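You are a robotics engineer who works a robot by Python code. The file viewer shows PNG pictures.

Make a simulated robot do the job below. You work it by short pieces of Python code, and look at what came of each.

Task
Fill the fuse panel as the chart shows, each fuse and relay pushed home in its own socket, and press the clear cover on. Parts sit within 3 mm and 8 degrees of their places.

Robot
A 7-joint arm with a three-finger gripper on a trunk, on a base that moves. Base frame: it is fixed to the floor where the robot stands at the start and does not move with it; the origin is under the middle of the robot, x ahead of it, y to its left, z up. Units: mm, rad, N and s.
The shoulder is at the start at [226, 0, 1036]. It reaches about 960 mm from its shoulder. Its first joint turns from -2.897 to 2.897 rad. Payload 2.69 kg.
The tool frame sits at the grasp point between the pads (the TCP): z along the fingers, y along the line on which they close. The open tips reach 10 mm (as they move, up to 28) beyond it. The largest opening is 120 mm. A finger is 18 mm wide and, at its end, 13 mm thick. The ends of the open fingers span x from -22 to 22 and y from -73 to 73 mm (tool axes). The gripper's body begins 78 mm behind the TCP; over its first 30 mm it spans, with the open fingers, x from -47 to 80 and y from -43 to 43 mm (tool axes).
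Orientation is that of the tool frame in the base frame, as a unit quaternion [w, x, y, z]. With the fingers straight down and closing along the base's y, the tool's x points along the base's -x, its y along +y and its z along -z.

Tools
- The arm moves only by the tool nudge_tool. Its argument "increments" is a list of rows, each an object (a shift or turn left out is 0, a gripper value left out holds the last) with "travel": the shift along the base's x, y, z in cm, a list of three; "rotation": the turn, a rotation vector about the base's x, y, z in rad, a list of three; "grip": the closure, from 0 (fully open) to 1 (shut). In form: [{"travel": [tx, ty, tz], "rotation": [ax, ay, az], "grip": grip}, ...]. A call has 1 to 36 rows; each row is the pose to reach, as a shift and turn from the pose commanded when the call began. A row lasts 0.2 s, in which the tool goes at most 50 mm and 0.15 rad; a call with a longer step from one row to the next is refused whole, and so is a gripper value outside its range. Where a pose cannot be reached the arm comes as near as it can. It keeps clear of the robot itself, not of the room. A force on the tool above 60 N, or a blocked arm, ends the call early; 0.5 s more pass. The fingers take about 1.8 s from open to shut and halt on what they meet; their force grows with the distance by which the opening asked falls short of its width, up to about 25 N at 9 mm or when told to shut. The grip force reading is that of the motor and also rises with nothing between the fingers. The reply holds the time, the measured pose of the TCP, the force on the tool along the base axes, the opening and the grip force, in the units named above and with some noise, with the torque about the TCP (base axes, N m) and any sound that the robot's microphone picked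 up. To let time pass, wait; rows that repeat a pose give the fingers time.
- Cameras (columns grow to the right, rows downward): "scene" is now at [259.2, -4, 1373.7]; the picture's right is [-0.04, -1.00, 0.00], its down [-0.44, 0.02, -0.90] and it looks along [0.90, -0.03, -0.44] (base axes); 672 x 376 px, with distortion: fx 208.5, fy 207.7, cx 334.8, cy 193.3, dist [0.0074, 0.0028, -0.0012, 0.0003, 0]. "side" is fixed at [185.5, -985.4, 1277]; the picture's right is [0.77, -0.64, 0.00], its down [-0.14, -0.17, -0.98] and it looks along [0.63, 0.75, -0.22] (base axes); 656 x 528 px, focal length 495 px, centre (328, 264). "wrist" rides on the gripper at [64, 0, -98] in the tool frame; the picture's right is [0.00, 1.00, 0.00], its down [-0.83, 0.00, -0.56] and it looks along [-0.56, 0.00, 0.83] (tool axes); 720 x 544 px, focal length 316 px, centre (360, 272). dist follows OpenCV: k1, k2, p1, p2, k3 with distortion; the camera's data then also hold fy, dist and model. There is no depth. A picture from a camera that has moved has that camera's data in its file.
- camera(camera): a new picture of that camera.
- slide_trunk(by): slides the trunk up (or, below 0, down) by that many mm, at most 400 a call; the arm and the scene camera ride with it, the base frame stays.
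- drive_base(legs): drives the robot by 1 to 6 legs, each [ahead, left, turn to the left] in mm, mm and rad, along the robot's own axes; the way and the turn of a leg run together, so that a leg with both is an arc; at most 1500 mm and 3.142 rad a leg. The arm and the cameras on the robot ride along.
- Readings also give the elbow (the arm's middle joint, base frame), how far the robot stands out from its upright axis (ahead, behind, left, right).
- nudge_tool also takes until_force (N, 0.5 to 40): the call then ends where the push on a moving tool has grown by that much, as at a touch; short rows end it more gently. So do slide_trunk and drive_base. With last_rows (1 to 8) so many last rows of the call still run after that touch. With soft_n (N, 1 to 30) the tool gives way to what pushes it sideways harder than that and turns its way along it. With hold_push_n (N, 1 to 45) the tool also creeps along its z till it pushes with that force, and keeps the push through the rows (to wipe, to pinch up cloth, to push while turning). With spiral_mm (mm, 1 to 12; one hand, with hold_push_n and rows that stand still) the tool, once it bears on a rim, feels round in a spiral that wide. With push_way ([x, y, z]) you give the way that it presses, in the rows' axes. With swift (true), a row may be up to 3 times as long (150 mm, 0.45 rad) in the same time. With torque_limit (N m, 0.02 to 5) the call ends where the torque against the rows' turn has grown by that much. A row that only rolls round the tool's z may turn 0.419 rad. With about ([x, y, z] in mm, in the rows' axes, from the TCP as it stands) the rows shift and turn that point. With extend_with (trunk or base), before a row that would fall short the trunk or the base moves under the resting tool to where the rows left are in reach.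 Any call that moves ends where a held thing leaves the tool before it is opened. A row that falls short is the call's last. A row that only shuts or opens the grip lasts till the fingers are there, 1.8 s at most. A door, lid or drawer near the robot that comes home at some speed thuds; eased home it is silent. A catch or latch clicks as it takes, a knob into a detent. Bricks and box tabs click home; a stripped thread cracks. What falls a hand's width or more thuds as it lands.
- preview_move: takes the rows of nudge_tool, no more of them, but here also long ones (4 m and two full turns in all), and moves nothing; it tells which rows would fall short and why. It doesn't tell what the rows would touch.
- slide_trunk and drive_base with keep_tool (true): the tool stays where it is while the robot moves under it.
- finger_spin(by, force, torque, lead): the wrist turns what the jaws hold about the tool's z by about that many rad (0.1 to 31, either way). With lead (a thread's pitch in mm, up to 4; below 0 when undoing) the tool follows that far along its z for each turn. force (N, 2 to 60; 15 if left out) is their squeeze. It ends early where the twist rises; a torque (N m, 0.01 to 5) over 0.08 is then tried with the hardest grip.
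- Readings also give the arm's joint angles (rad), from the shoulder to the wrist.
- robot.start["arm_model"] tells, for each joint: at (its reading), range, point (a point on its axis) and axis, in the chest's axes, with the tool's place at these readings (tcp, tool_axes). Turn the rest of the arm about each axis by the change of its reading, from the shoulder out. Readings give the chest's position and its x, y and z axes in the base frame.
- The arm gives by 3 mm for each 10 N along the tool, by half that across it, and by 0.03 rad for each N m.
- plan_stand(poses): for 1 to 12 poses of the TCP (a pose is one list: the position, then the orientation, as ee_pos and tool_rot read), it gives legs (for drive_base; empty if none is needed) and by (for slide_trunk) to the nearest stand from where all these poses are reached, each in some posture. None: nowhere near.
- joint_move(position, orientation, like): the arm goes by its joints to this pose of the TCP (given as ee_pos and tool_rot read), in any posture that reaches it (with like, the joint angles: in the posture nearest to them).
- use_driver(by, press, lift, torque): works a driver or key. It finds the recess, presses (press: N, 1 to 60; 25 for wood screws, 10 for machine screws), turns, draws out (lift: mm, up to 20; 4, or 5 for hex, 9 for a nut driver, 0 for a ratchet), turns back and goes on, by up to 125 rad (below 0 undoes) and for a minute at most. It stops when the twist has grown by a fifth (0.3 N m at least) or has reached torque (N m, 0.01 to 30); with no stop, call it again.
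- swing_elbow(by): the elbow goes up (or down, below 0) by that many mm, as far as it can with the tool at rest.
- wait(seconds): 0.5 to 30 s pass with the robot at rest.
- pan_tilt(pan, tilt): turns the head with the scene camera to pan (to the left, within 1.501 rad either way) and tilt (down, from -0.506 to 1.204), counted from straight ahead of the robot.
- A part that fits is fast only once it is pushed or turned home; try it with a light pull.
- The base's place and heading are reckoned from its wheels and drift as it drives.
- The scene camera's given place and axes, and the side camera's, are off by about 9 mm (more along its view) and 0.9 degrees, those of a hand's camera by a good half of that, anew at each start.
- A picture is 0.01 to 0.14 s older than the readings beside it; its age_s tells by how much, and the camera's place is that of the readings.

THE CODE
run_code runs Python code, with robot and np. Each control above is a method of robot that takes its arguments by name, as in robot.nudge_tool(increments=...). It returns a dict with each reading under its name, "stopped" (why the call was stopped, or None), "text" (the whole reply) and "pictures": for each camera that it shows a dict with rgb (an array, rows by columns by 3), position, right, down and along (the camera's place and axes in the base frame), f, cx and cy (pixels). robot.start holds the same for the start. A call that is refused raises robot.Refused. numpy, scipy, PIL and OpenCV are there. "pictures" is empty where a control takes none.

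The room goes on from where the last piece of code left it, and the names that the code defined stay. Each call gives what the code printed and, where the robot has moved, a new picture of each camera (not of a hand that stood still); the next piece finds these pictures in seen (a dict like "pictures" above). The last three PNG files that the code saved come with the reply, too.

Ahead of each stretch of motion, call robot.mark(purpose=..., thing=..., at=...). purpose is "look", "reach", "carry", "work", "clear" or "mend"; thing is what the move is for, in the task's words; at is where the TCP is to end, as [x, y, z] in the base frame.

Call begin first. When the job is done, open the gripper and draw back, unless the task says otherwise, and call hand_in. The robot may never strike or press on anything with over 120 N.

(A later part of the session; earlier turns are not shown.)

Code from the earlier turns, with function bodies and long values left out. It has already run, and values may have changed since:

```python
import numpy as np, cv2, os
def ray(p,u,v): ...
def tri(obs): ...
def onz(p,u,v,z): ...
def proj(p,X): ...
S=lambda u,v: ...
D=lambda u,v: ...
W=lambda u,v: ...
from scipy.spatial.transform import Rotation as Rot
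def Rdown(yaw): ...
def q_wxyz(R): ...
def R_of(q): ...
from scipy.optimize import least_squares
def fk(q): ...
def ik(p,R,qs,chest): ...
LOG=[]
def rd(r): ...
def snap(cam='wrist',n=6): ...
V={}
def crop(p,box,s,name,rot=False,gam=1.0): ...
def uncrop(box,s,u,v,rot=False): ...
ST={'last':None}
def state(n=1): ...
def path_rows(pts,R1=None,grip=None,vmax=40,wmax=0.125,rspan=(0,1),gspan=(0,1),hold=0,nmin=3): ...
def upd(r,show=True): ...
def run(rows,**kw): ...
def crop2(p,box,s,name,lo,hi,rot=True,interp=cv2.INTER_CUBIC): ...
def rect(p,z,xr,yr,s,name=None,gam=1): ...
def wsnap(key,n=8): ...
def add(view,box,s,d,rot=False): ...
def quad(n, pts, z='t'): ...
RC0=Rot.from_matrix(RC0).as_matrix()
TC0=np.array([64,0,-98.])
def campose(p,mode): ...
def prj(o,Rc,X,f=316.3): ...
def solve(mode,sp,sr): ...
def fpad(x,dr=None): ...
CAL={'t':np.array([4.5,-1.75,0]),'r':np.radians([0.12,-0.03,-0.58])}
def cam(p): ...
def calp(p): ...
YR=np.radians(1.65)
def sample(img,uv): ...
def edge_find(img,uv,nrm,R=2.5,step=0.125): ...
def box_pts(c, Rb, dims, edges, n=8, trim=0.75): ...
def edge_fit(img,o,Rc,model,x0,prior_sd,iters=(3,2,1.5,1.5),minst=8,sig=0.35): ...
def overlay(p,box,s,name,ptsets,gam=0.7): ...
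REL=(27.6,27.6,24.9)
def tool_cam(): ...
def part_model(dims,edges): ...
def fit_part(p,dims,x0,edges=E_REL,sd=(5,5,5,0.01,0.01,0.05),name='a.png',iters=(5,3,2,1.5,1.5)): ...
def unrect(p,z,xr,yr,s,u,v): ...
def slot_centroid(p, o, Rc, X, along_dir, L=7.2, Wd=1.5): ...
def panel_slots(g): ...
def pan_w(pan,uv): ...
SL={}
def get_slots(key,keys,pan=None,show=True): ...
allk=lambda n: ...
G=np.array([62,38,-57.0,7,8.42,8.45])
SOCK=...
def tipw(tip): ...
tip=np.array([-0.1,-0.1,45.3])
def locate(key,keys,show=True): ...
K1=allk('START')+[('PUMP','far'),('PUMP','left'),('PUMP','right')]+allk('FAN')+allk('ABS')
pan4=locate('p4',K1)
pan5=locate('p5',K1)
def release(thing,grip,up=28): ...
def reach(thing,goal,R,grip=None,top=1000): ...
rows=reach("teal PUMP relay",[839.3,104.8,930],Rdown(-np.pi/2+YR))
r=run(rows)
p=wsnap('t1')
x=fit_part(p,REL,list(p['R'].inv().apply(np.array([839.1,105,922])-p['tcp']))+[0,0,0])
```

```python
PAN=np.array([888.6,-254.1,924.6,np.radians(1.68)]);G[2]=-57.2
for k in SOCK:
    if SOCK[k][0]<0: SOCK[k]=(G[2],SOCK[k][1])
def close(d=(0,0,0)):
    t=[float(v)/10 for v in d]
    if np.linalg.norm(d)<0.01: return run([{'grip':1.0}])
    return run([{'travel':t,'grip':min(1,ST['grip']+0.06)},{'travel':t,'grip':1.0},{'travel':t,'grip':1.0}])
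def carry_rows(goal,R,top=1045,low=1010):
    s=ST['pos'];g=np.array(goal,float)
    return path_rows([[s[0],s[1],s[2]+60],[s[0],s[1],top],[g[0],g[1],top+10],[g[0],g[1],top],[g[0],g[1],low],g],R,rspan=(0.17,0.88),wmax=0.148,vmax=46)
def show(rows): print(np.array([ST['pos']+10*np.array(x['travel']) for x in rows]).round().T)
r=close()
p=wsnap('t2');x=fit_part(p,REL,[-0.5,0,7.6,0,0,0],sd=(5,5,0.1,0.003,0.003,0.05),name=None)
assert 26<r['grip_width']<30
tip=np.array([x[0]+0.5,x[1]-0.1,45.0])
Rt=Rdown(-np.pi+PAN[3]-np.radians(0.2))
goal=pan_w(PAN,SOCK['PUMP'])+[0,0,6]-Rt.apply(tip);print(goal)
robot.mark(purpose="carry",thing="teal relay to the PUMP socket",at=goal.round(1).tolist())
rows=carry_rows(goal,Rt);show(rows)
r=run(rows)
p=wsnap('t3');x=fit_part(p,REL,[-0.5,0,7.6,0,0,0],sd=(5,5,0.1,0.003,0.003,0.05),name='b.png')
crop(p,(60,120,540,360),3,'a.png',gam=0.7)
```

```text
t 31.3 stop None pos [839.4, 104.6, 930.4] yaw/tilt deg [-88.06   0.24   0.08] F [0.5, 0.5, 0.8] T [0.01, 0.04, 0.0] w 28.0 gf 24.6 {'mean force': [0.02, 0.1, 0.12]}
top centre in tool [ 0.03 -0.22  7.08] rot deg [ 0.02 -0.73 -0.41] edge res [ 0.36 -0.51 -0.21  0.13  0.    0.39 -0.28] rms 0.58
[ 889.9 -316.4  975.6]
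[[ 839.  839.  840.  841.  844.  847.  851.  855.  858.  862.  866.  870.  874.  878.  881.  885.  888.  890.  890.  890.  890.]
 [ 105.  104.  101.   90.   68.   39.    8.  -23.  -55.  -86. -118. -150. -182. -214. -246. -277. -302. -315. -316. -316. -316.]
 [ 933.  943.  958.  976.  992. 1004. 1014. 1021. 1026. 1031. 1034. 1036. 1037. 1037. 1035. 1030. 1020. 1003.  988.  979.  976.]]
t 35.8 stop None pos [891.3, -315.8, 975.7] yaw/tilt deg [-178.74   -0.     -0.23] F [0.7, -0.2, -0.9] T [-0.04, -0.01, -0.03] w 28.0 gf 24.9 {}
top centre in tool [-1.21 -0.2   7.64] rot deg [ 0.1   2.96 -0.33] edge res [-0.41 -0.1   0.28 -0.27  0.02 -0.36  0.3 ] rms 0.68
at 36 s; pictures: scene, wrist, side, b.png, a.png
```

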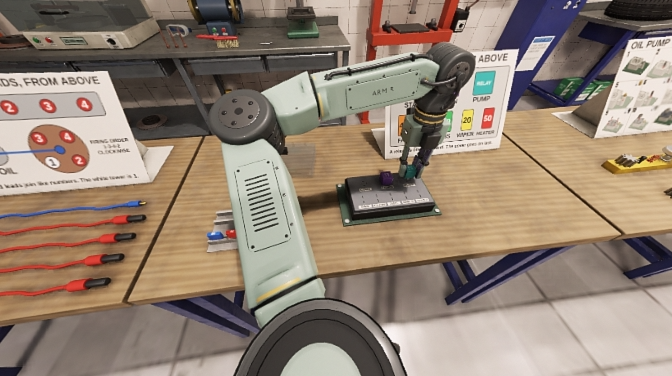

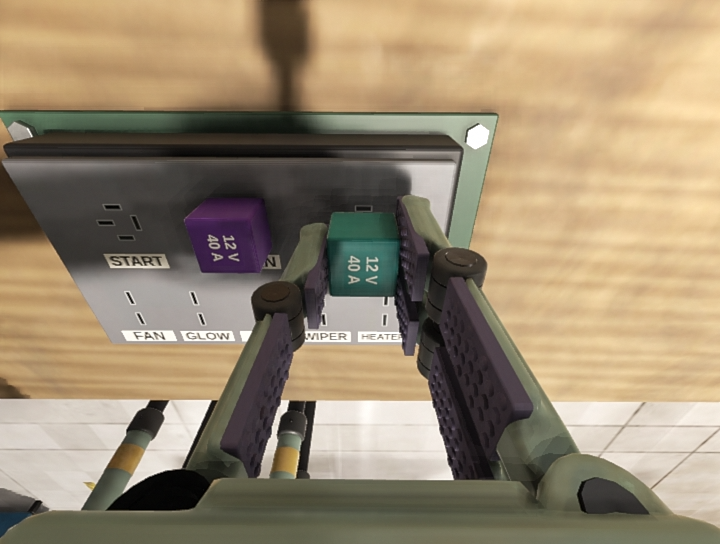

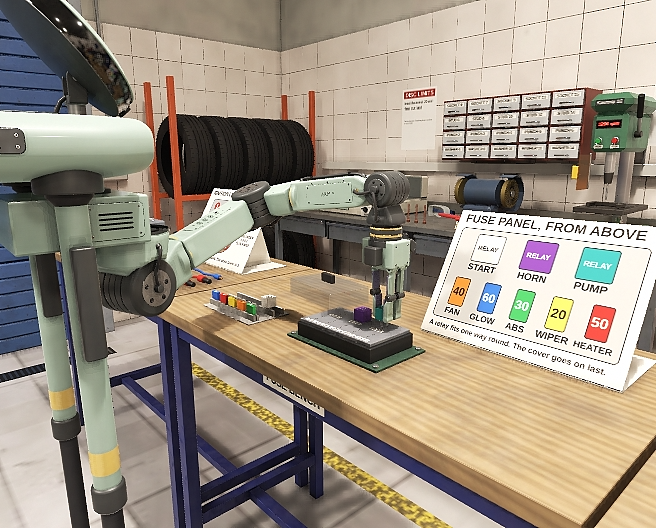

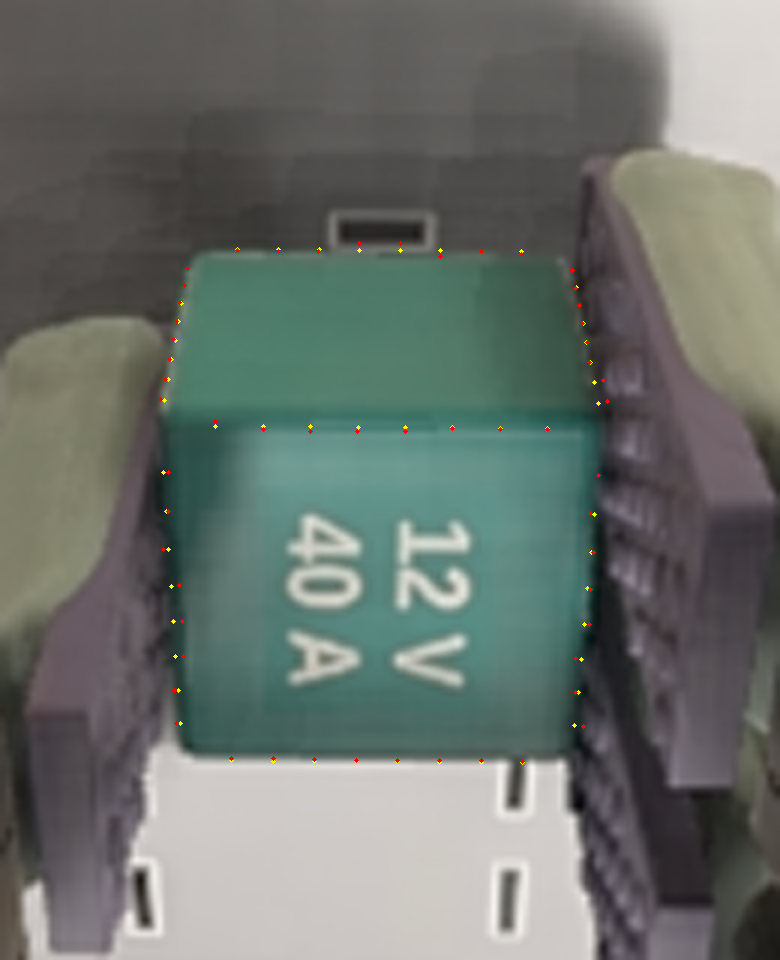

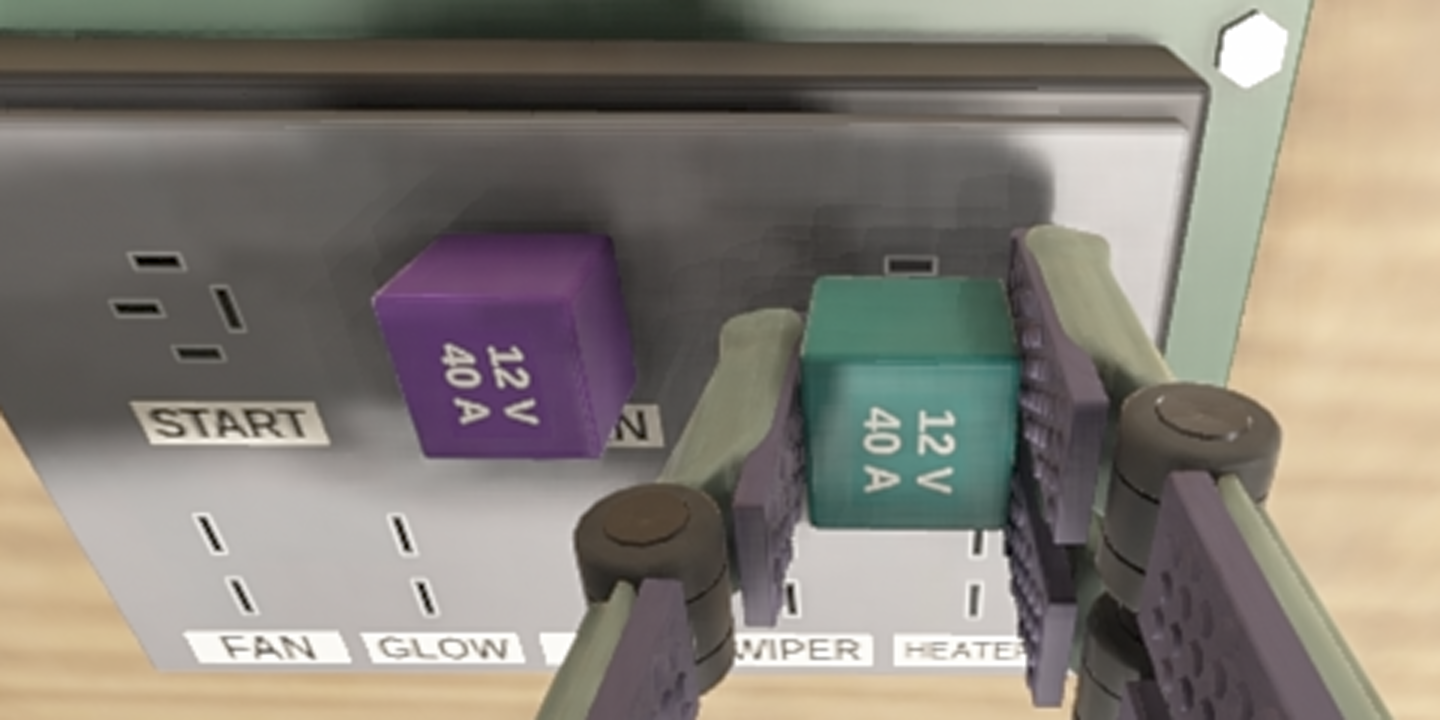

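```python
def edge_fit(img,o,Rc,model,x0,prior_sd,iters=(3,2,1.5,1.5),minst=8,sig=0.35):
    x=np.array(x0,float);x0=x.copy()
    for R in iters:
        Pp,Dd=model(x);uv=prj(o,Rc,Pp);d=prj(o,Rc,Pp+0.1*Dd)-uv;d/=np.linalg.norm(d,axis=1)[:,None];nr=np.stack([-d[:,1],d[:,0]],-1)
        off,st=edge_find(img,uv,nr,R);tgt=uv+off[:,None]*nr;ok=st>minst
        def f(x):
            e=(((prj(o,Rc,model(x)[0])-tgt)*nr).sum(1)/sig)[ok]
            return np.r_[np.sign(e)*np.sqrt(2*(np.sqrt(1+e*e)-1)+1e-12),(x-x0)/np.array(prior_sd)]
        x=least_squares(f,x).x
    return x,((prj(o,Rc,model(x)[0])-tgt)*nr).sum(1),ok,tgt
E_REL=[(0,-1,-1),(0,1,-1),(1,-1,-1),(1,1,1),(2,1,1),(2,1,-1)]
for k,z in(('p1',7.96),('p2',7.96),('p5',7.96),('t2',7.6),('t3',7.6)): fit_part(V[k],REL,[0,0,z,0,0,0],edges=E_REL,sd=(5,5,0.05,0.002,0.002,0.05),name=None)
pan=locate('t3',allk('START')+allk('FAN')+allk('GLOW')+[('PUMP','far'),('HEATER','near')])
SL['p3'].pop(('PUMP','near'),None)
ks=['p1','p2','p3','p5','t3']
def f(x):
    d=panel_slots(np.r_[62,x[:5]]);res=[]
    Rc0=RC0@Rot.from_rotvec(x[5:8]).as_matrix()
    for i,k in enumerate(ks):
        e=x[8+6*i:14+6*i];p=V[k];Rm=Rot.from_rotvec([e[4],e[5],0]).as_matrix()@p['R'].as_matrix()
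        o=p['tcp']+Rm@(TC0+CAL['t'])
        for s_,px in SL[k].items(): res+=list((prj(o,Rm@Rc0,pan_w(e[:4],d[s_][0]))-px)/0.1)
        res+=list(e[4:]/0.0015)
    return np.r_[res,(x[5:8]-CAL['r'])/0.003]
s=least_squares(f,np.r_[G[1:],CAL['r'],np.tile(np.r_[PAN,0,0],len(ks))],loss='soft_l1')
print('G',s.x[:5],'camrot',np.degrees(s.x[5:8]),'rms',s.fun.std()*0.1)
e=s.x[8:].reshape(-1,6).copy();e[:,3:]=np.degrees(e[:,3:]);print(e)
print('tip',tipw([0.3,-0.3,45]),'socket',pan_w(pan,SOCK['PUMP']))
```

```text
top centre in tool [-0.02 -0.12  7.93] rot deg [-0.   -0.01 -0.29] edge res [ 0.02 -0.44 -0.06  0.04 -0.2   0.37] rms 0.58
top centre in tool [ 0.07 -0.09  7.91] rot deg [ 0.06  0.03 -0.49] edge res [-0.36 -0.16 -0.39  0.18 -0.37  0.8 ] rms 0.65
top centre in tool [-0.02 -0.17  7.91] rot deg [ 0.01  0.02 -0.82] edge res [-0.12 -0.19 -0.31  0.05 -0.54  0.46] rms 0.53
top centre in tool [-0.5  -0.25  7.56] rot deg [ 0.01  0.02 -0.51] edge res [ 0.53 -0.78 -0.19  0.16  0.09 -0.21] rms 0.65
top centre in tool [-0.37 -0.19  7.58] rot deg [ 0.04  0.02 -0.57] edge res [-0.49 -0.31 -0.12  0.26 -0.07  0.14] rms 0.61
panel [ 889.16 -253.92  925.84] 1.64 res px [ 0.06 -0.05 -0.1  -0.27  0.05 -0.18  0.09  0.09 -0.04 -0.01  0.22  0.55 -0.04  0.02  0.02  0.28 -0.06 -0.35 -0.21  0.27]
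G [ 38.01 -56.93   7.01   8.44   8.29] camrot [-0.03 -0.04 -0.59] rms 0.06818037591568067
[[ 887.19 -253.3   924.7     1.65   -0.      0.  ]
 [ 887.75 -254.21  926.02    1.79    0.01    0.08]
 [ 888.66 -254.25  925.01    1.75   -0.03    0.06]
 [ 889.51 -254.29  923.92    1.67   -0.03   -0.07]
 [ 888.76 -253.91  926.34    1.64    0.06   -0.03]]
tip [ 891.6  -315.67  930.7 ] socket [ 890.94 -315.89  925.84]
at 36 s; pictures: none, as the robot has not moved
```

```python
G=np.array([62,38,-56.95,7.0,8.44,8.3])
for k in SOCK:
    if SOCK[k][0]<0: SOCK[k]=(G[2],SOCK[k][1])
def set_in(thing,d,depth=6.0,dyaw=0.0):
    s=ST['pos'];robot.mark(purpose="work",thing="push the "+thing+" home",at=[float(s[0]+d[0]),float(s[1]+d[1]),float(s[2]+d[2]-13)])
    tot=-d[2]+depth;zs=[min(1.2,-d[2]*0.3),-d[2]*0.6]+list(np.linspace(-d[2],tot,4))
    r=run([{'travel':[d[0]/10,d[1]/10,-z/10],'rotation':[0,0,dyaw]} for z in zs],until_force=6)
    went=s[2]-ST['pos'][2];print('below the surface by',round(went+d[2],1));return went+d[2]
def push_home(left,extra=9.5,fmax=28):
    tot=left+extra;n=int(np.ceil(tot/2.5))
    return run([{'travel':[0,0,-z/10]} for z in np.linspace(tot/n,tot,n)],until_force=fmax)
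def pull(thing,target=-4.5):
    s=ST['pos'];robot.mark(purpose="work",thing="try the "+thing+" with a light pull",at=s.tolist())
    up=(ST['last']['ft_force'][2]-target)/2.19
    r=run([{'travel':[0,0,up*k/10]} for k in(0.45,0.85,1.0)]);print('rose by',round(ST['pos'][2]-s[2],2));return r
d=pan_w(pan,SOCK['PUMP'])-tipw([0.3,-0.3,45]);print(d)
dep=set_in("teal relay in the PUMP socket",d)
if dep>4:
    r=push_home(13.8-dep)
    p=wsnap('t4');pn=locate('t4',allk('START')+allk('FAN')+allk('GLOW')+[('HEATER','near')]);print('tcp above panel',ST['pos'][2]-pn[2], 'socket in tool',ST['R'].inv().apply(pan_w(pn,SOCK['PUMP'])-ST['pos']))
    if r.get('heard') and r['ft_force'][2]>10: pull("teal relay")
```

```text
[-0.66 -0.22 -4.86]
t 37.8 stop stopped in row 6: the force on the tool changed by as much as was asked; the commanded pose now lies on the row's line, as far along as the tool got pos [889.6, -314.9, 968.7] yaw/tilt deg [-178.85   -0.     -0.23] F [-0.5, 0.0, 0.9] T [0.02, 0.03, 0.05] w 28.0 gf 25.4 {}
below the surface by 2.1
at 38 s; pictures: scene, wrist, side
```

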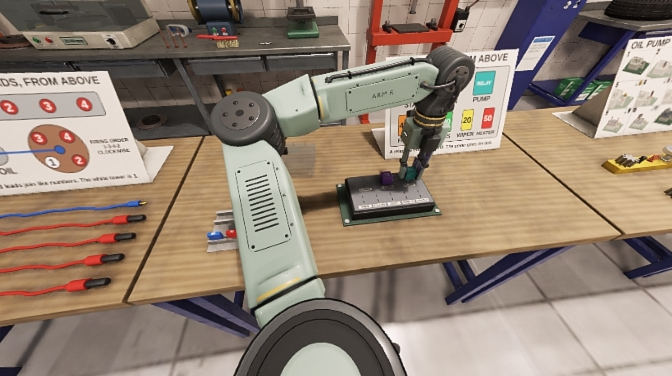

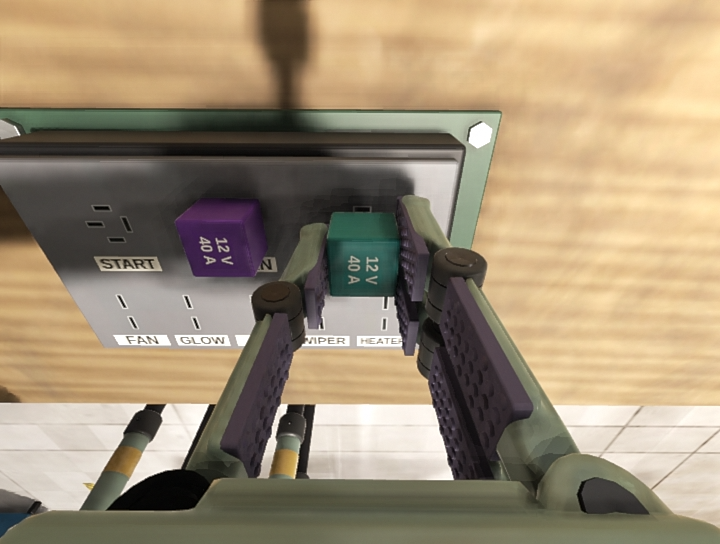

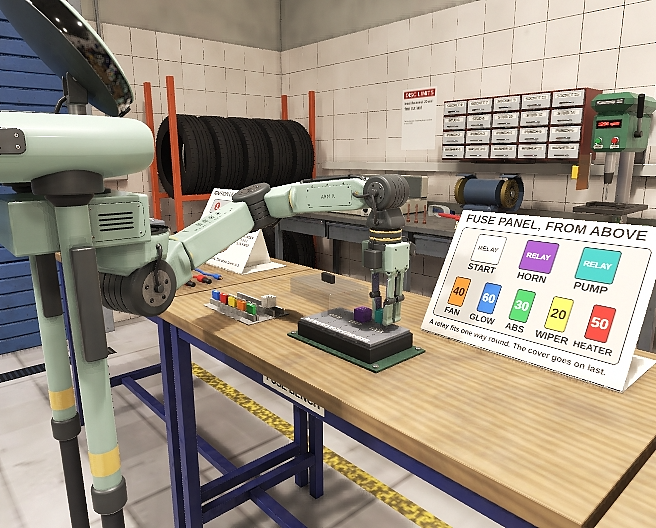

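```python
p=wsnap('t4');KP=allk('START')+allk('FAN')+allk('GLOW')+[('HEATER','near')]
pn=locate('t4',KP);print('tcp above panel',ST['pos'][2]-pn[2], 'socket in tool',ST['R'].inv().apply(pan_w(pn,SOCK['PUMP'])-ST['pos']))
print('tip',tipw([0.3,-0.3,45]),'socket',pan_w(pn,SOCK['PUMP']))
fit_part(p,REL,[0,0,7.6,0,0,0],edges=E_REL,sd=(5,5,0.05,0.002,0.002,0.05),name='a.png')
for r_ in LOG[-3:]: print(r_['joint angles'],r_['chest position'],r_['robot x, y, heading'],r_['elbow'])
```

```text
panel [ 889.38 -252.38  924.65] 1.58 res px [ 0.03  0.   -0.01 -0.1   0.06  0.    0.07  0.12 -0.1  -0.02 -0.03  0.17 -0.03 -0.   -0.05 -0.04  0.04 -0.09]
tcp above panel 44.05239626941159 socket in tool [ 1.51 -0.69 44.05]
tip [ 889.9  -314.77  923.7 ] socket [ 891.09 -314.36  924.65]
top centre in tool [-0.39 -0.25  7.58] rot deg [ 0.03  0.01 -0.19] edge res [-0.21 -0.16 -0.09  0.06 -0.15  0.15] rms 0.55
[-1.534, 1.827, 1.347, 2.115, -1.908, -1.627, 0.916] [381.5, -58.5, 1036.4] [254.9, -60.0, 0.0] [529.7, 284.3, 1136.0]
[-0.377, 1.895, 1.389, 1.763, -1.927, -1.676, 1.682] [382.3, -57.6, 1038.4] [254.9, -60.0, 0.0] [808.1, 32.8, 1156.7]
[-0.375, 1.885, 1.393, 1.775, -1.916, -1.672, 1.672] [382.3, -57.7, 1038.3] [254.9, -60.0, 0.0] [812.2, 34.1, 1153.5]
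at 38 s; pictures: a.png
```

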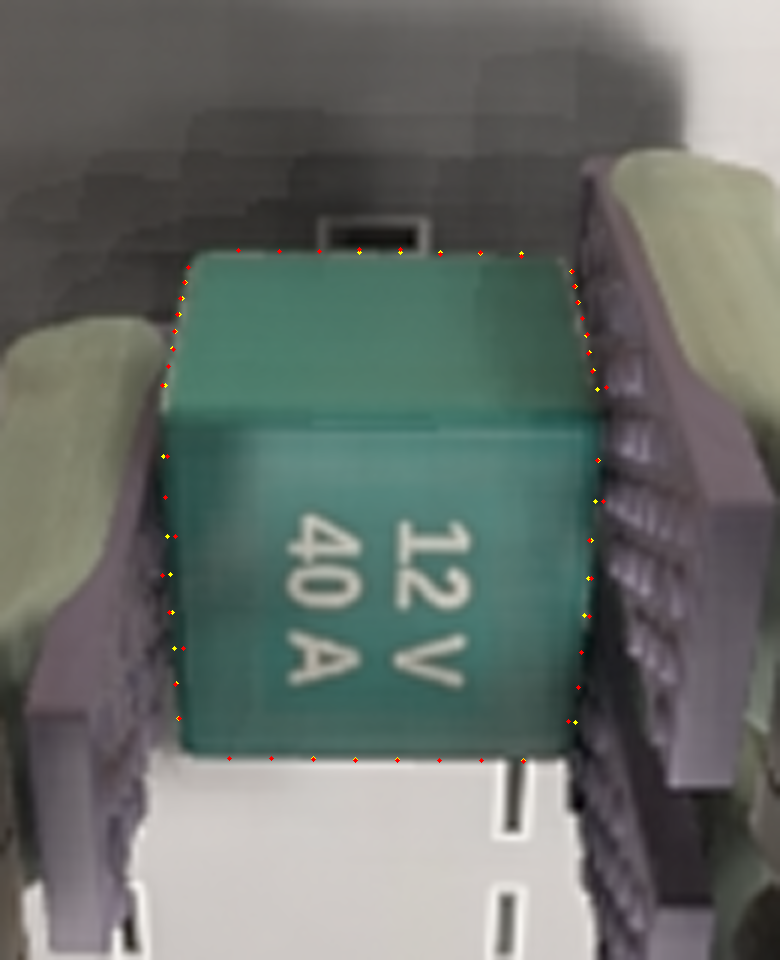

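```python
s=ST['pos'].copy()
r=run([{'travel':[0.08,0.03,0]},{'travel':[0.14,0.04,-0.05]},{'travel':[0.14,0.04,-0.2]},{'travel':[0.14,0.04,-0.4]},{'travel':[0.14,0.04,-0.65]}],until_force=6)
def where(key,keys,sock):
    p=wsnap(key);pn=locate(key,keys);t=ST['R'].inv().apply(pan_w(pn,SOCK[sock])-ST['pos']);print('socket in tool',t);return pn,t
pn,t=where('t5',KP,'PUMP')
```

```text
t 39.1 stop None pos [890.3, -315.8, 965.3] yaw/tilt deg [-178.85   -0.12   -0.23] F [0.3, -0.7, 2.8] T [0.01, -0.02, -0.01] w 28.0 gf 24.9 {}
panel [ 888.48 -253.55  925.04] 1.66 res px [-0.01 -0.03 -0.02 -0.09  0.13  0.02 -0.03  0.03 -0.03 -0.04  0.18  0.32 -0.15 -0.21 -0.01  0.09 -0.02  0.02]
socket in tool [-0.09 -0.44 40.25]
at 39 s; pictures: scene, wrist, side
```

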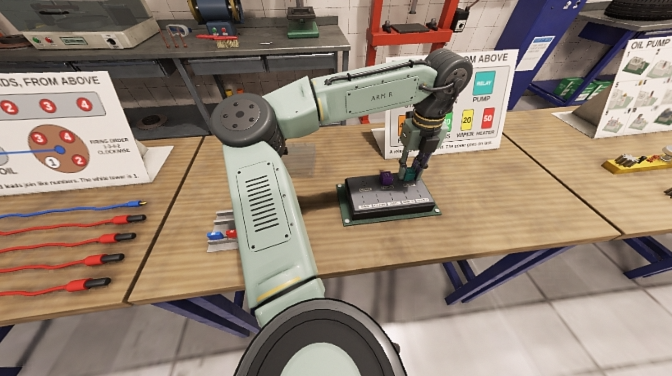

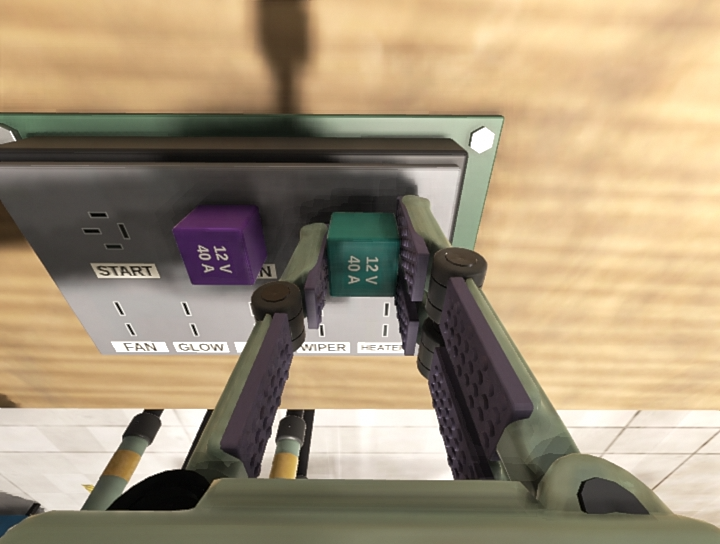

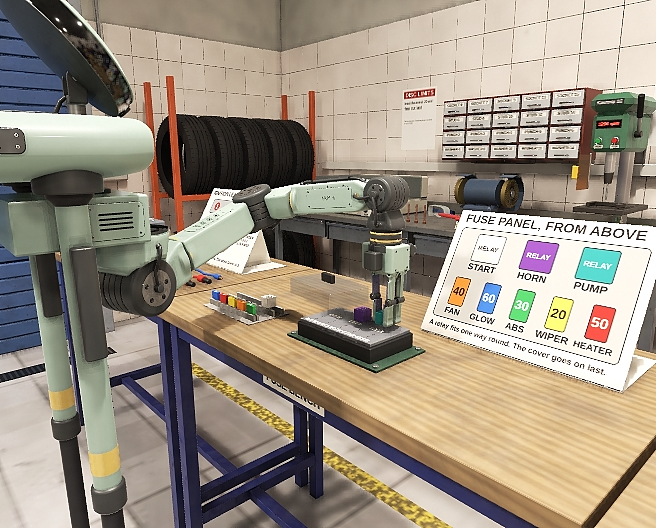

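```python
r=push_home(t[2]-31.2,extra=9)
pn,t=where('t6',KP,'PUMP')
if r.get('heard') and r['ft_force'][2]>10 and t[2]<32: pull("teal relay")
```

```text
t 40.9 stop None pos [890.0, -315.9, 957.1] yaw/tilt deg [-178.74   -0.35   -0.34] F [1.2, -1.7, 24.6] T [0.12, 0.1, -0.01] w 28.0 gf 24.8 {'heard': 'snap'}
panel [ 888.18 -253.64  925.03] 1.78 res px [ 0.03 -0.08  0.02 -0.01  0.19 -0.03  0.02  0.12 -0.06  0.   -0.02  0.14 -0.17 -0.07 -0.08  0.12  0.04 -0.17]
socket in tool [-0.08 -0.48 32.07]
at 41 s; pictures: scene, wrist, side
```

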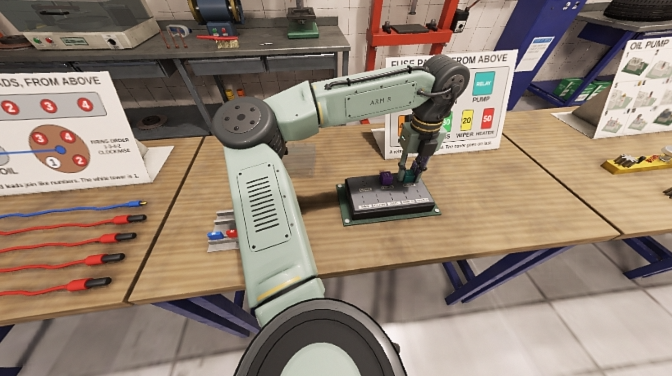

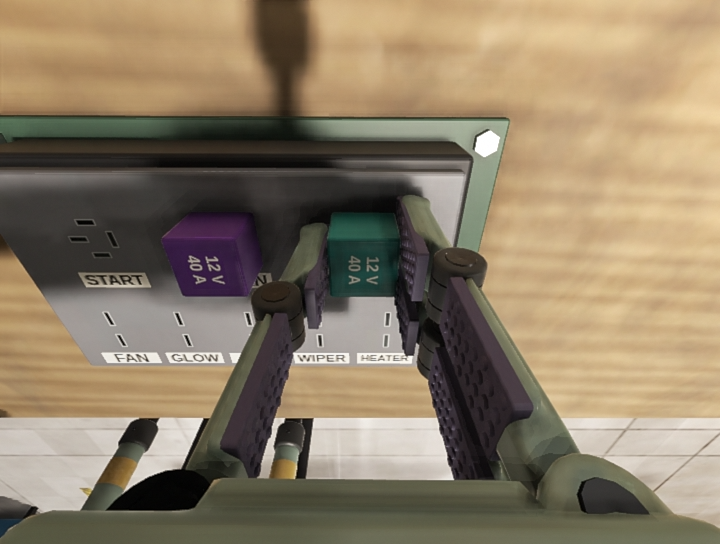

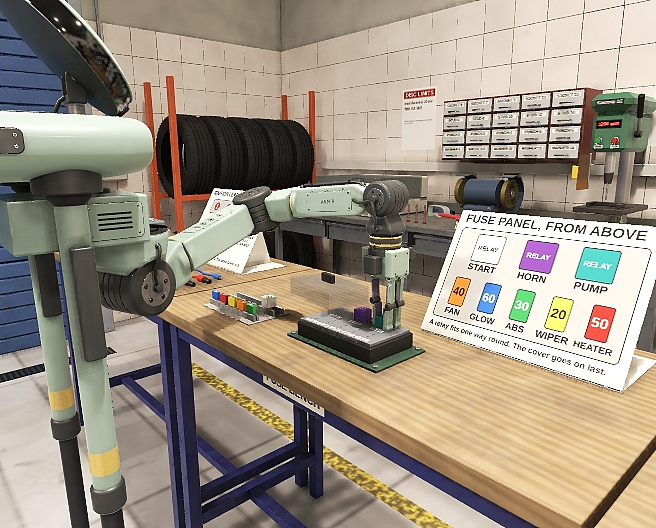

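```python
z0=ST['pos'][2];r=pull("teal relay")
assert ST['pos'][2]-z0<1.2 and r['ft_force'][2]<-1
release("teal PUMP relay",0.65,up=30)
rows=reach("white START relay",[841.0,38.7,930.3],Rdown(-np.pi/2+YR-0.004),top=1010);show(rows)
r=run(rows);print(r['joint angles'],r['elbow'])
p=wsnap('u1');x=fit_part(p,REL,list(p['R'].inv().apply(np.array([841.0,38.7,922.4])-p['tcp']))+[0,0,0],edges=E_REL,sd=(5,5,2,0.003,0.003,0.05),iters=(3,2,1.5,1.5));print(p['tcp']+p['R'].apply(x[:3]))
```

```text
t 42.0 stop None pos [890.1, -316.0, 957.1] yaw/tilt deg [-178.63   -0.12   -0.34] F [0.3, -3.1, -4.8] T [-0.1, -0.07, 0.01] w 28.0 gf 24.7 {}
rose by 0.0
t 44.5 stop None pos [892.2, -315.9, 988.2] yaw/tilt deg [-178.74   -0.12   -0.34] F [-0.6, -0.1, 0.0] T [0.01, -0.04, 0.0] w 42.0 gf 0.1 {}
[[ 892.  891.  889.  886.  882.  878.  874.  870.  865.  861.  857.  853.  849.  845.  842.  841.  841.  841.  841.]
 [-315. -307. -293. -272. -245. -217. -188. -159. -131. -102.  -73.  -45.  -16.   11.   31.   38.   39.   39.   39.]
 [ 991.  996. 1000. 1004. 1008. 1010. 1012. 1013. 1013. 1013. 1011. 1009. 1004.  995.  978.  958.  943.  933.  930.]]
t 48.6 stop None pos [840.1, 36.8, 928.7] yaw/tilt deg [-88.54   0.16  -0.  ] F [-0.3, 0.2, -0.2] T [0.0, 0.02, 0.0] w 42.0 gf 0.1 {}
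[-1.412, 1.824, 1.328, 2.192, -1.918, -1.616, 0.728] [573.2, 278.5, 1135.2]
top centre in tool [0.03 1.12 6.4 ] rot deg [-0.12 -0.01 -0.26] edge res [ 0.33 -0.3   0.25 -0.11  0.37 -0.06] rms 0.45
[841.2   36.86 922.3 ]
at 49 s; pictures: scene, wrist, side, a.png
```

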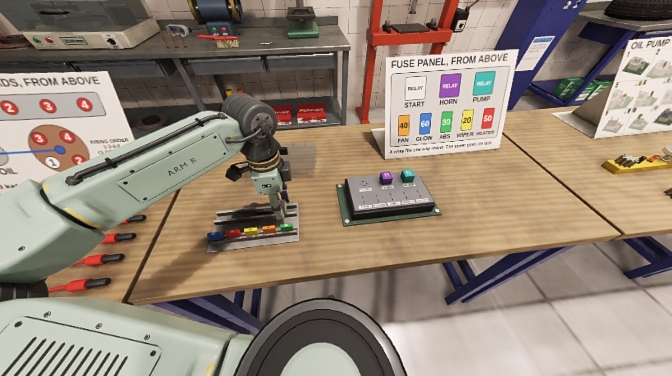

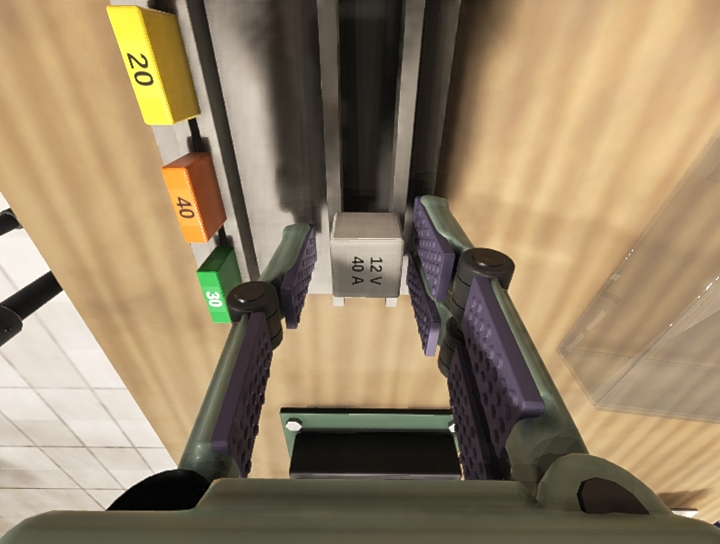

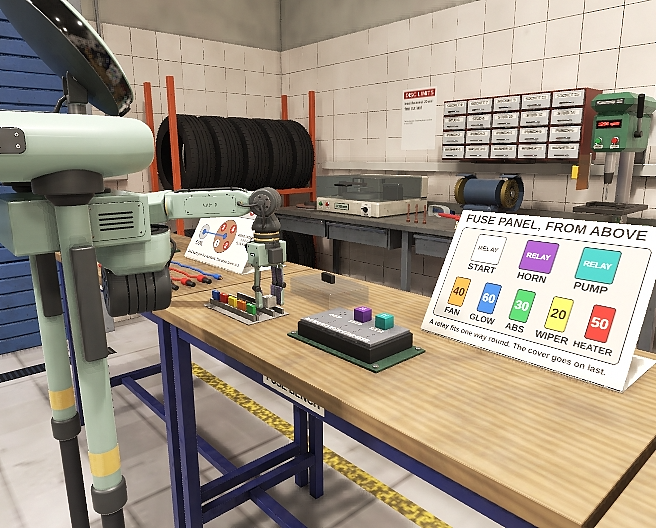

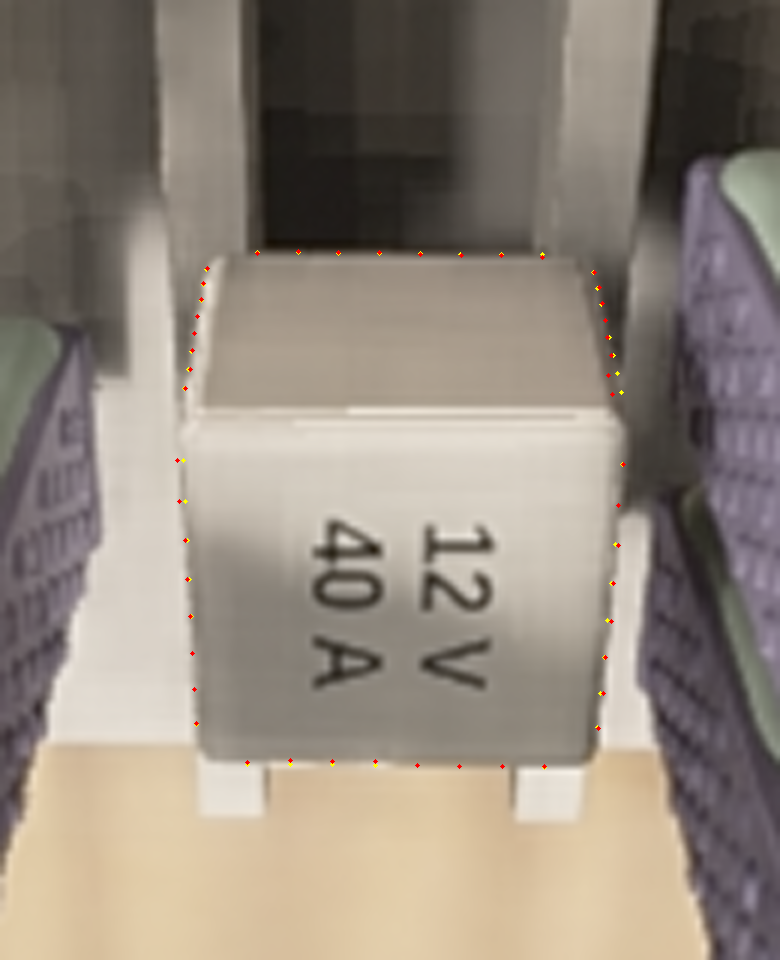

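```python
r=close((1.2,0,0))
assert 26<r['grip_width']<30
p=wsnap('u2');x=fit_part(p,REL,[0,0,6.7,0,0,0],edges=E_REL,sd=(5,5,0.05,0.002,0.002,0.05),name=None,iters=(3,2,1.5,1.5))
tip=np.array([x[0]+0.45,-0.3,43.2])
PAN=np.array([888.3,-253.8,924.8,np.radians(1.68)])
Rt=Rdown(-np.pi+PAN[3]-np.radians(0.1))
goal=pan_w(PAN,SOCK['START'])+[0,0,4]-Rt.apply(tip);print(goal)
robot.mark(purpose="carry",thing="white relay to the START socket",at=goal.round(1).tolist())
rows=carry_rows(goal,Rt,top=1020,low=1000);show(rows)
r=run(rows)
p=wsnap('u3');x=fit_part(p,REL,[0,0,6.7,0,0,0],edges=E_REL,sd=(5,5,0.05,0.002,0.002,0.05),name='b.png',iters=(3,2,1.5,1.5))
crop(p,(200,120,680,360),3,'a.png',gam=0.7)
```

```text
t 49.7 stop None pos [841.0, 38.8, 929.1] yaw/tilt deg [-88.54   0.16  -0.  ] F [1.2, 0.7, -0.6] T [0.02, -0.02, -0.01] w 28.0 gf 24.8 {'mean force': [-0.12, -0.37, 0.05]}
top centre in tool [ 0.2  -0.39  6.65] rot deg [-0.02 -0.01  0.13] edge res [ 0.79 -0.58 -0.07 -0.03 -0.39  0.13] rms 0.66
[ 885.84 -192.14  972.  ]
[[ 841.  841.  841.  842.  844.  847.  850.  854.  858.  862.  866.  870.  874.  878.  881.  885.  886.  886.  886.  886.]
 [  39.   39.   38.   35.   25.    9.  -10.  -29.  -49.  -69.  -89. -109. -129. -150. -170. -186. -192. -192. -192. -192.]
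 [ 931.  937.  948.  962.  977.  989.  998. 1004. 1009. 1012. 1015. 1016. 1016. 1015. 1012. 1003.  991.  980.  974.  972.]]
t 54.1 stop None pos [885.4, -192.3, 972.1] yaw/tilt deg [-178.4     0.35    0.22] F [0.5, 0.0, 0.3] T [-0.03, 0.02, 0.0] w 28.0 gf 24.6 {}
top centre in tool [ 0.18 -0.24  6.69] rot deg [ 0.05  0.02 -0.55] edge res [-0.16 -0.07 -0.11  0.03  0.03  0.18] rms 0.35
at 54 s; pictures: scene, wrist, side, b.png, a.png
```

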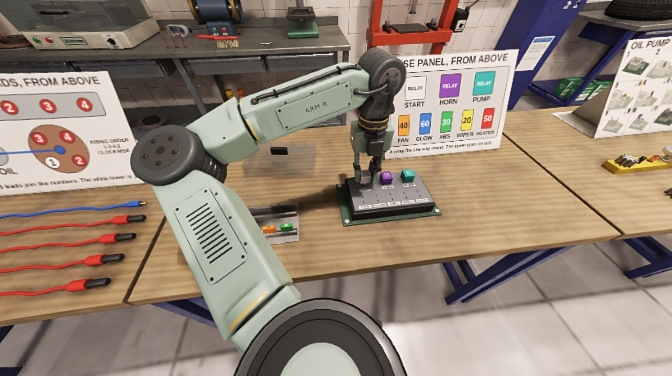

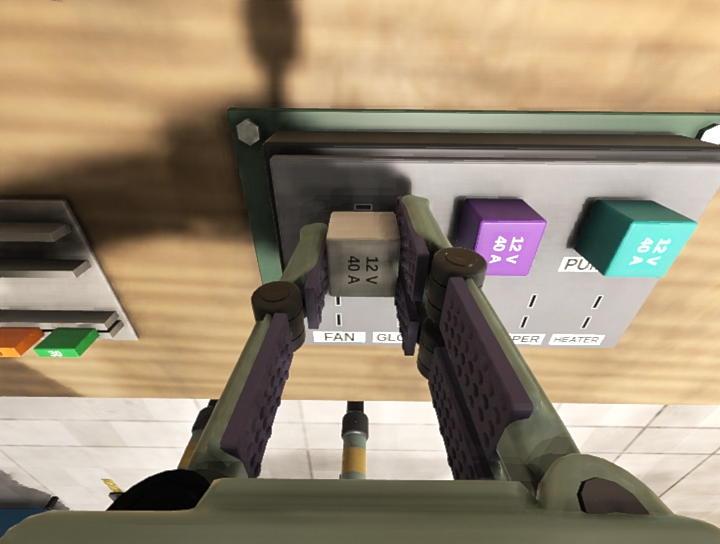

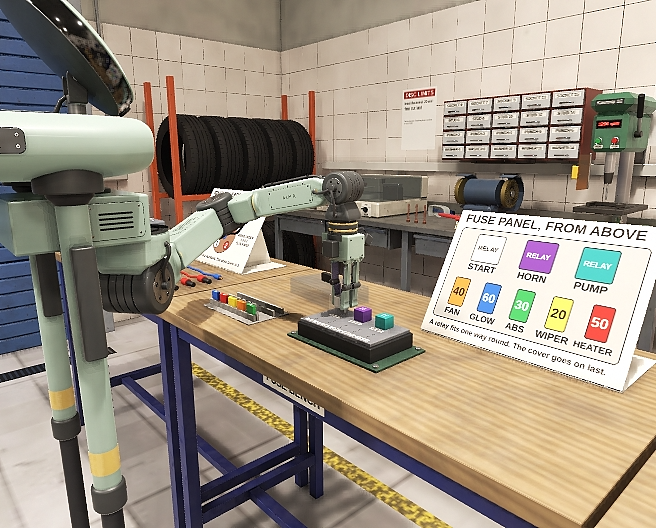

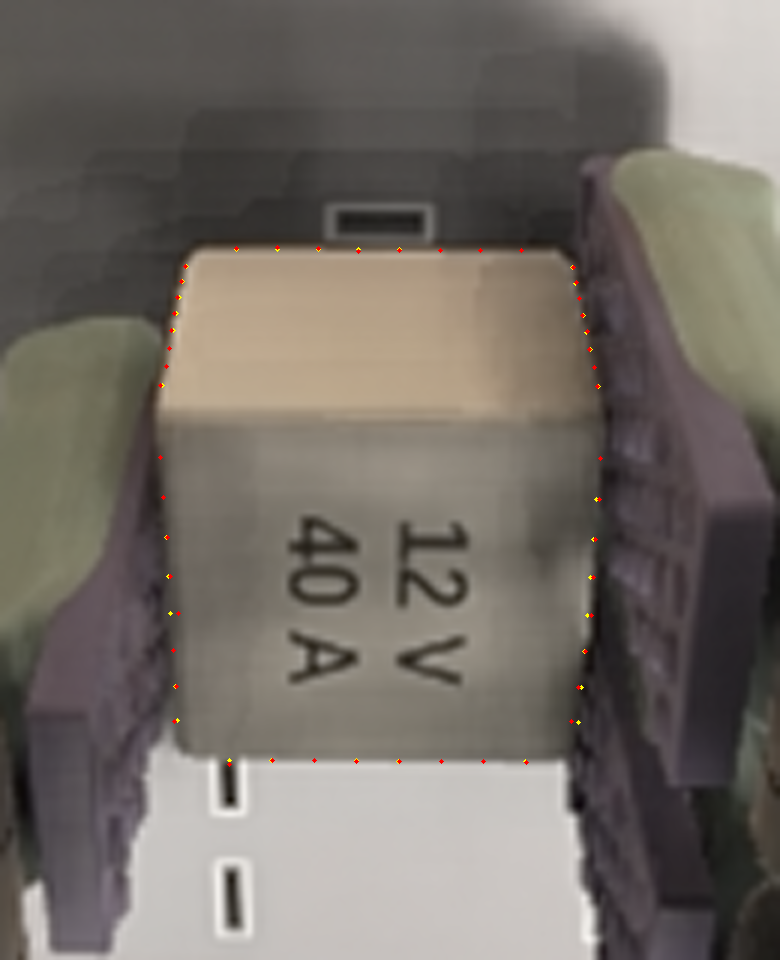

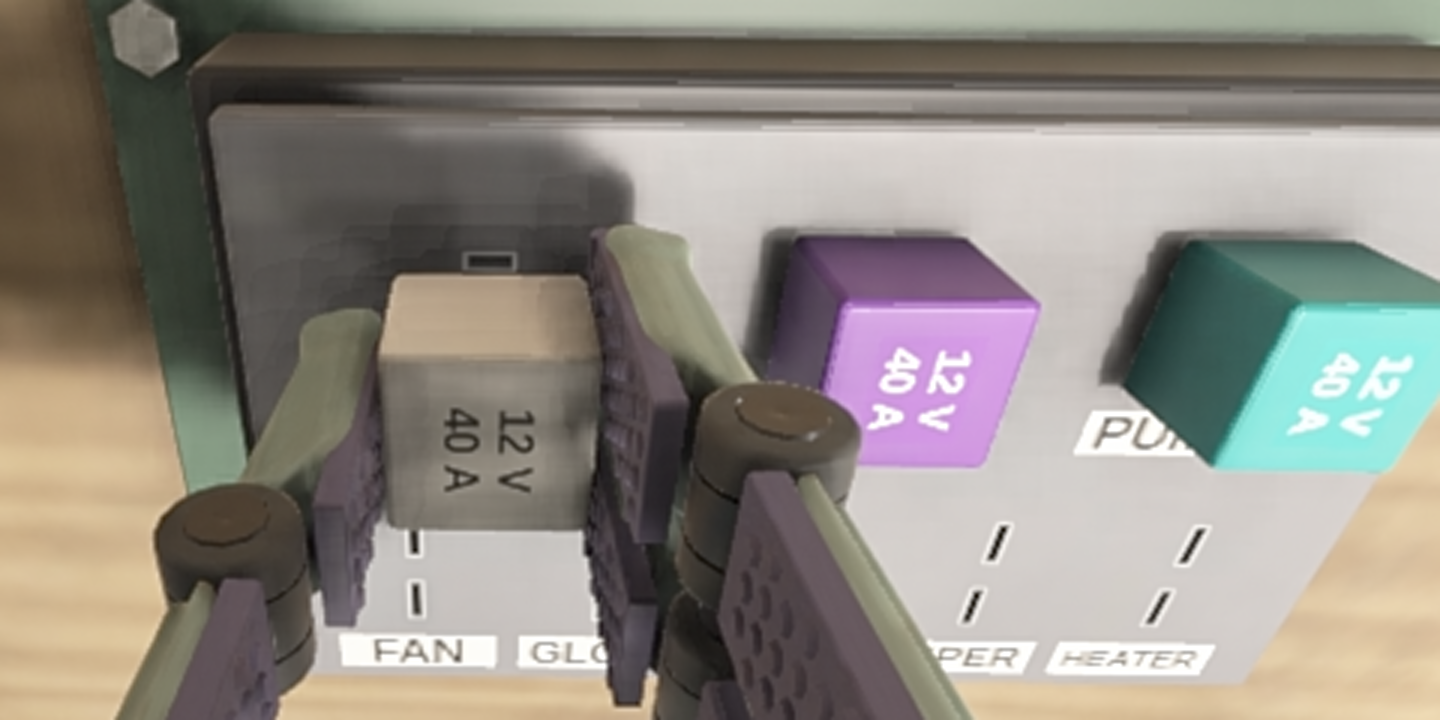

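```python
KS=allk('WIPER')+allk('HEATER')+[('FAN','near')]
pn=locate('u3',KS+[('START','far')]);print('socket in tool',ST['R'].inv().apply(pan_w(pn,SOCK['START'])-ST['pos']))
print(pan_w(pn,SOCK['START'])-tipw([0.55,-0.35,43.2]))
pn2=locate('u3',KS);print('socket in tool',ST['R'].inv().apply(pan_w(pn2,SOCK['START'])-ST['pos']))
```

```text
panel [ 888.44 -253.48  924.95] 1.81 res px [-0.18  0.01 -0.13 -0.03  0.17 -0.19  0.06  0.04 -0.52  0.    2.1   0.09]
socket in tool [ 1.39 -0.57 47.15]
[ 0.8   0.26 -3.95]
panel [ 888.14 -253.81  924.61] 1.79 res px [-0.08  0.08 -0.03 -0.01  0.09 -0.11  0.    0.06  0.02 -0.03]
socket in tool [ 1.1  -0.25 47.48]
at 54 s; pictures: none, as the robot has not moved
```

```python
d=pan_w(pn2,SOCK['START'])-tipw([0.55,-0.35,43.2])+[0.3,0.1,0];print(d)
dep=set_in("white relay in the START socket",d,depth=5.5)
pn,t=where('u4',KS,'START')
if t[2]<41:
    r=push_home(t[2]-31.2,extra=9)
    pn,t=where('u5',KS,'START')
```

```text
[ 0.83  0.03 -4.29]
t 55.6 stop None pos [888.4, -192.9, 964.5] yaw/tilt deg [-178.4     0.23    0.23] F [0.3, -0.5, 3.8] T [0.03, -0.02, -0.03] w 28.0 gf 25.1 {}
below the surface by 3.3
panel [ 890.42 -254.38  924.8 ] 1.79 res px [-0.08  0.04  0.   -0.05  0.07 -0.08 -0.02  0.13  0.02 -0.01]
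socket in tool [ 0.26 -0.32 39.7 ]
t 57.5 stop None pos [886.2, -192.8, 956.3] yaw/tilt deg [-178.4    -0.11    0.12] F [0.3, 1.5, 26.4] T [0.1, 0.04, -0.02] w 28.0 gf 24.8 {'heard': 'snap'}
panel [ 888.46 -254.4   924.93] 1.74 res px [ 0.01 -0.08 -0.03  0.16  0.01 -0.11 -0.01  0.07  0.03 -0.01]
socket in tool [ 0.32 -0.3  31.37]
at 58 s; pictures: scene, wrist, side
```

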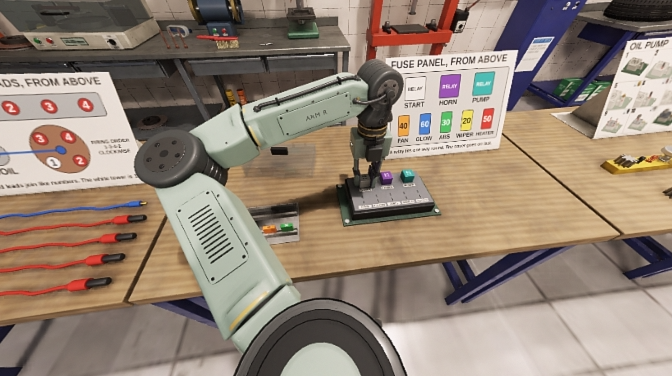

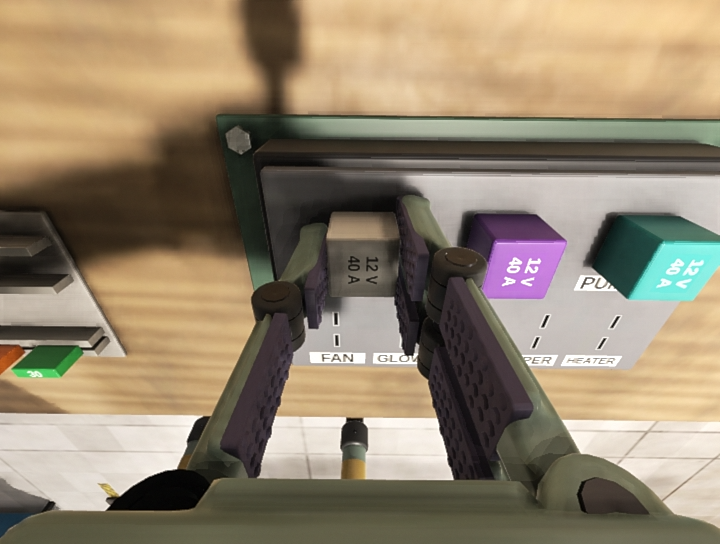

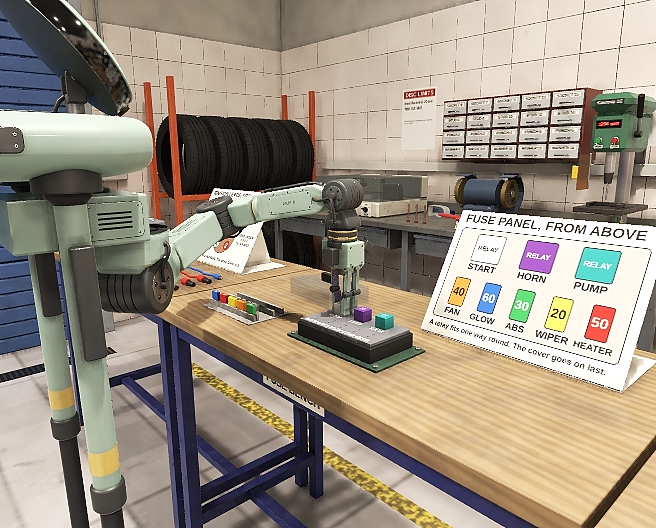

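```python
FUSE=(28.6,8.5,21.2)
FPOS={'blue':(770.3,187.2),'red':(771.7,145.1),'yellow':(773.1,103.0),'orange':(774.5,60.9),'green':(775.9,18.8)}
# seen from the relay row (+x side, +y end): silhouette edges
E_side=[(0,-1,-1),(1,-1,-1),(0,1,1),(1,1,1),(2,1,-1),(2,-1,1)]
for key,ns in(('w5',['blue','red']),('t1',['red','yellow']),('u1',['yellow','orange']),('w4',['blue','green']),('w2',['green','orange'])):
    p=V[key];o,Rc=tool_cam()
    for n in ns:
        x0=list(p['R'].inv().apply(np.array([*FPOS[n],918.2])-p['tcp']))+[0,0,0]
        x,res,ok,tgt=edge_fit(p['rgb'],o,Rc,part_model(FUSE,E_side),x0,(3,3,2,0.02,0.004,0.03),iters=(4,3,2,1.5))
        print(key,n,p['tcp']+p['R'].apply(x[:3]),np.degrees(x[3:]),res[ok].std().round(2))
rect(calp(V['u5']),924.9,(790,935),(-365,-140),6,'a.png')
rect(calp(V['t6']),925.0,(790,935),(-365,-140),6,'b.png')
rect(calp(V['p5']),923.7,(790,935),(-365,-140),6,'c.png')
```

```text
w5 blue [770.1  187.47 918.69] [-0.45  0.09  0.02] 0.39
w5 red [771.65 144.86 918.19] [ 0.34  0.12 -0.74] 0.75
t1 red [771.35 144.15 919.12] [-0.18  0.41  0.49] 0.31
t1 yellow [772.67 102.03 919.38] [-0.73  0.24  0.68] 0.44
u1 yellow [775.74 101.46 923.02] [1.55 0.66 0.24] 0.78
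u1 orange [773.99  58.5  918.02] [-0.71  0.34  0.07] 0.38
w4 blue [770.51 186.11 918.35] [0.23 0.1  0.11] 0.39
w4 green [775.17  14.6  916.46] [0.31 0.04 0.81] 0.44
w2 green [775.06  15.3  915.53] [0.6  0.08 0.8 ] 0.5
w2 orange [777.39  66.08 921.22] [-6.06 -0.06  1.25] 0.9
at 58 s; pictures: a.png, b.png, c.png
```

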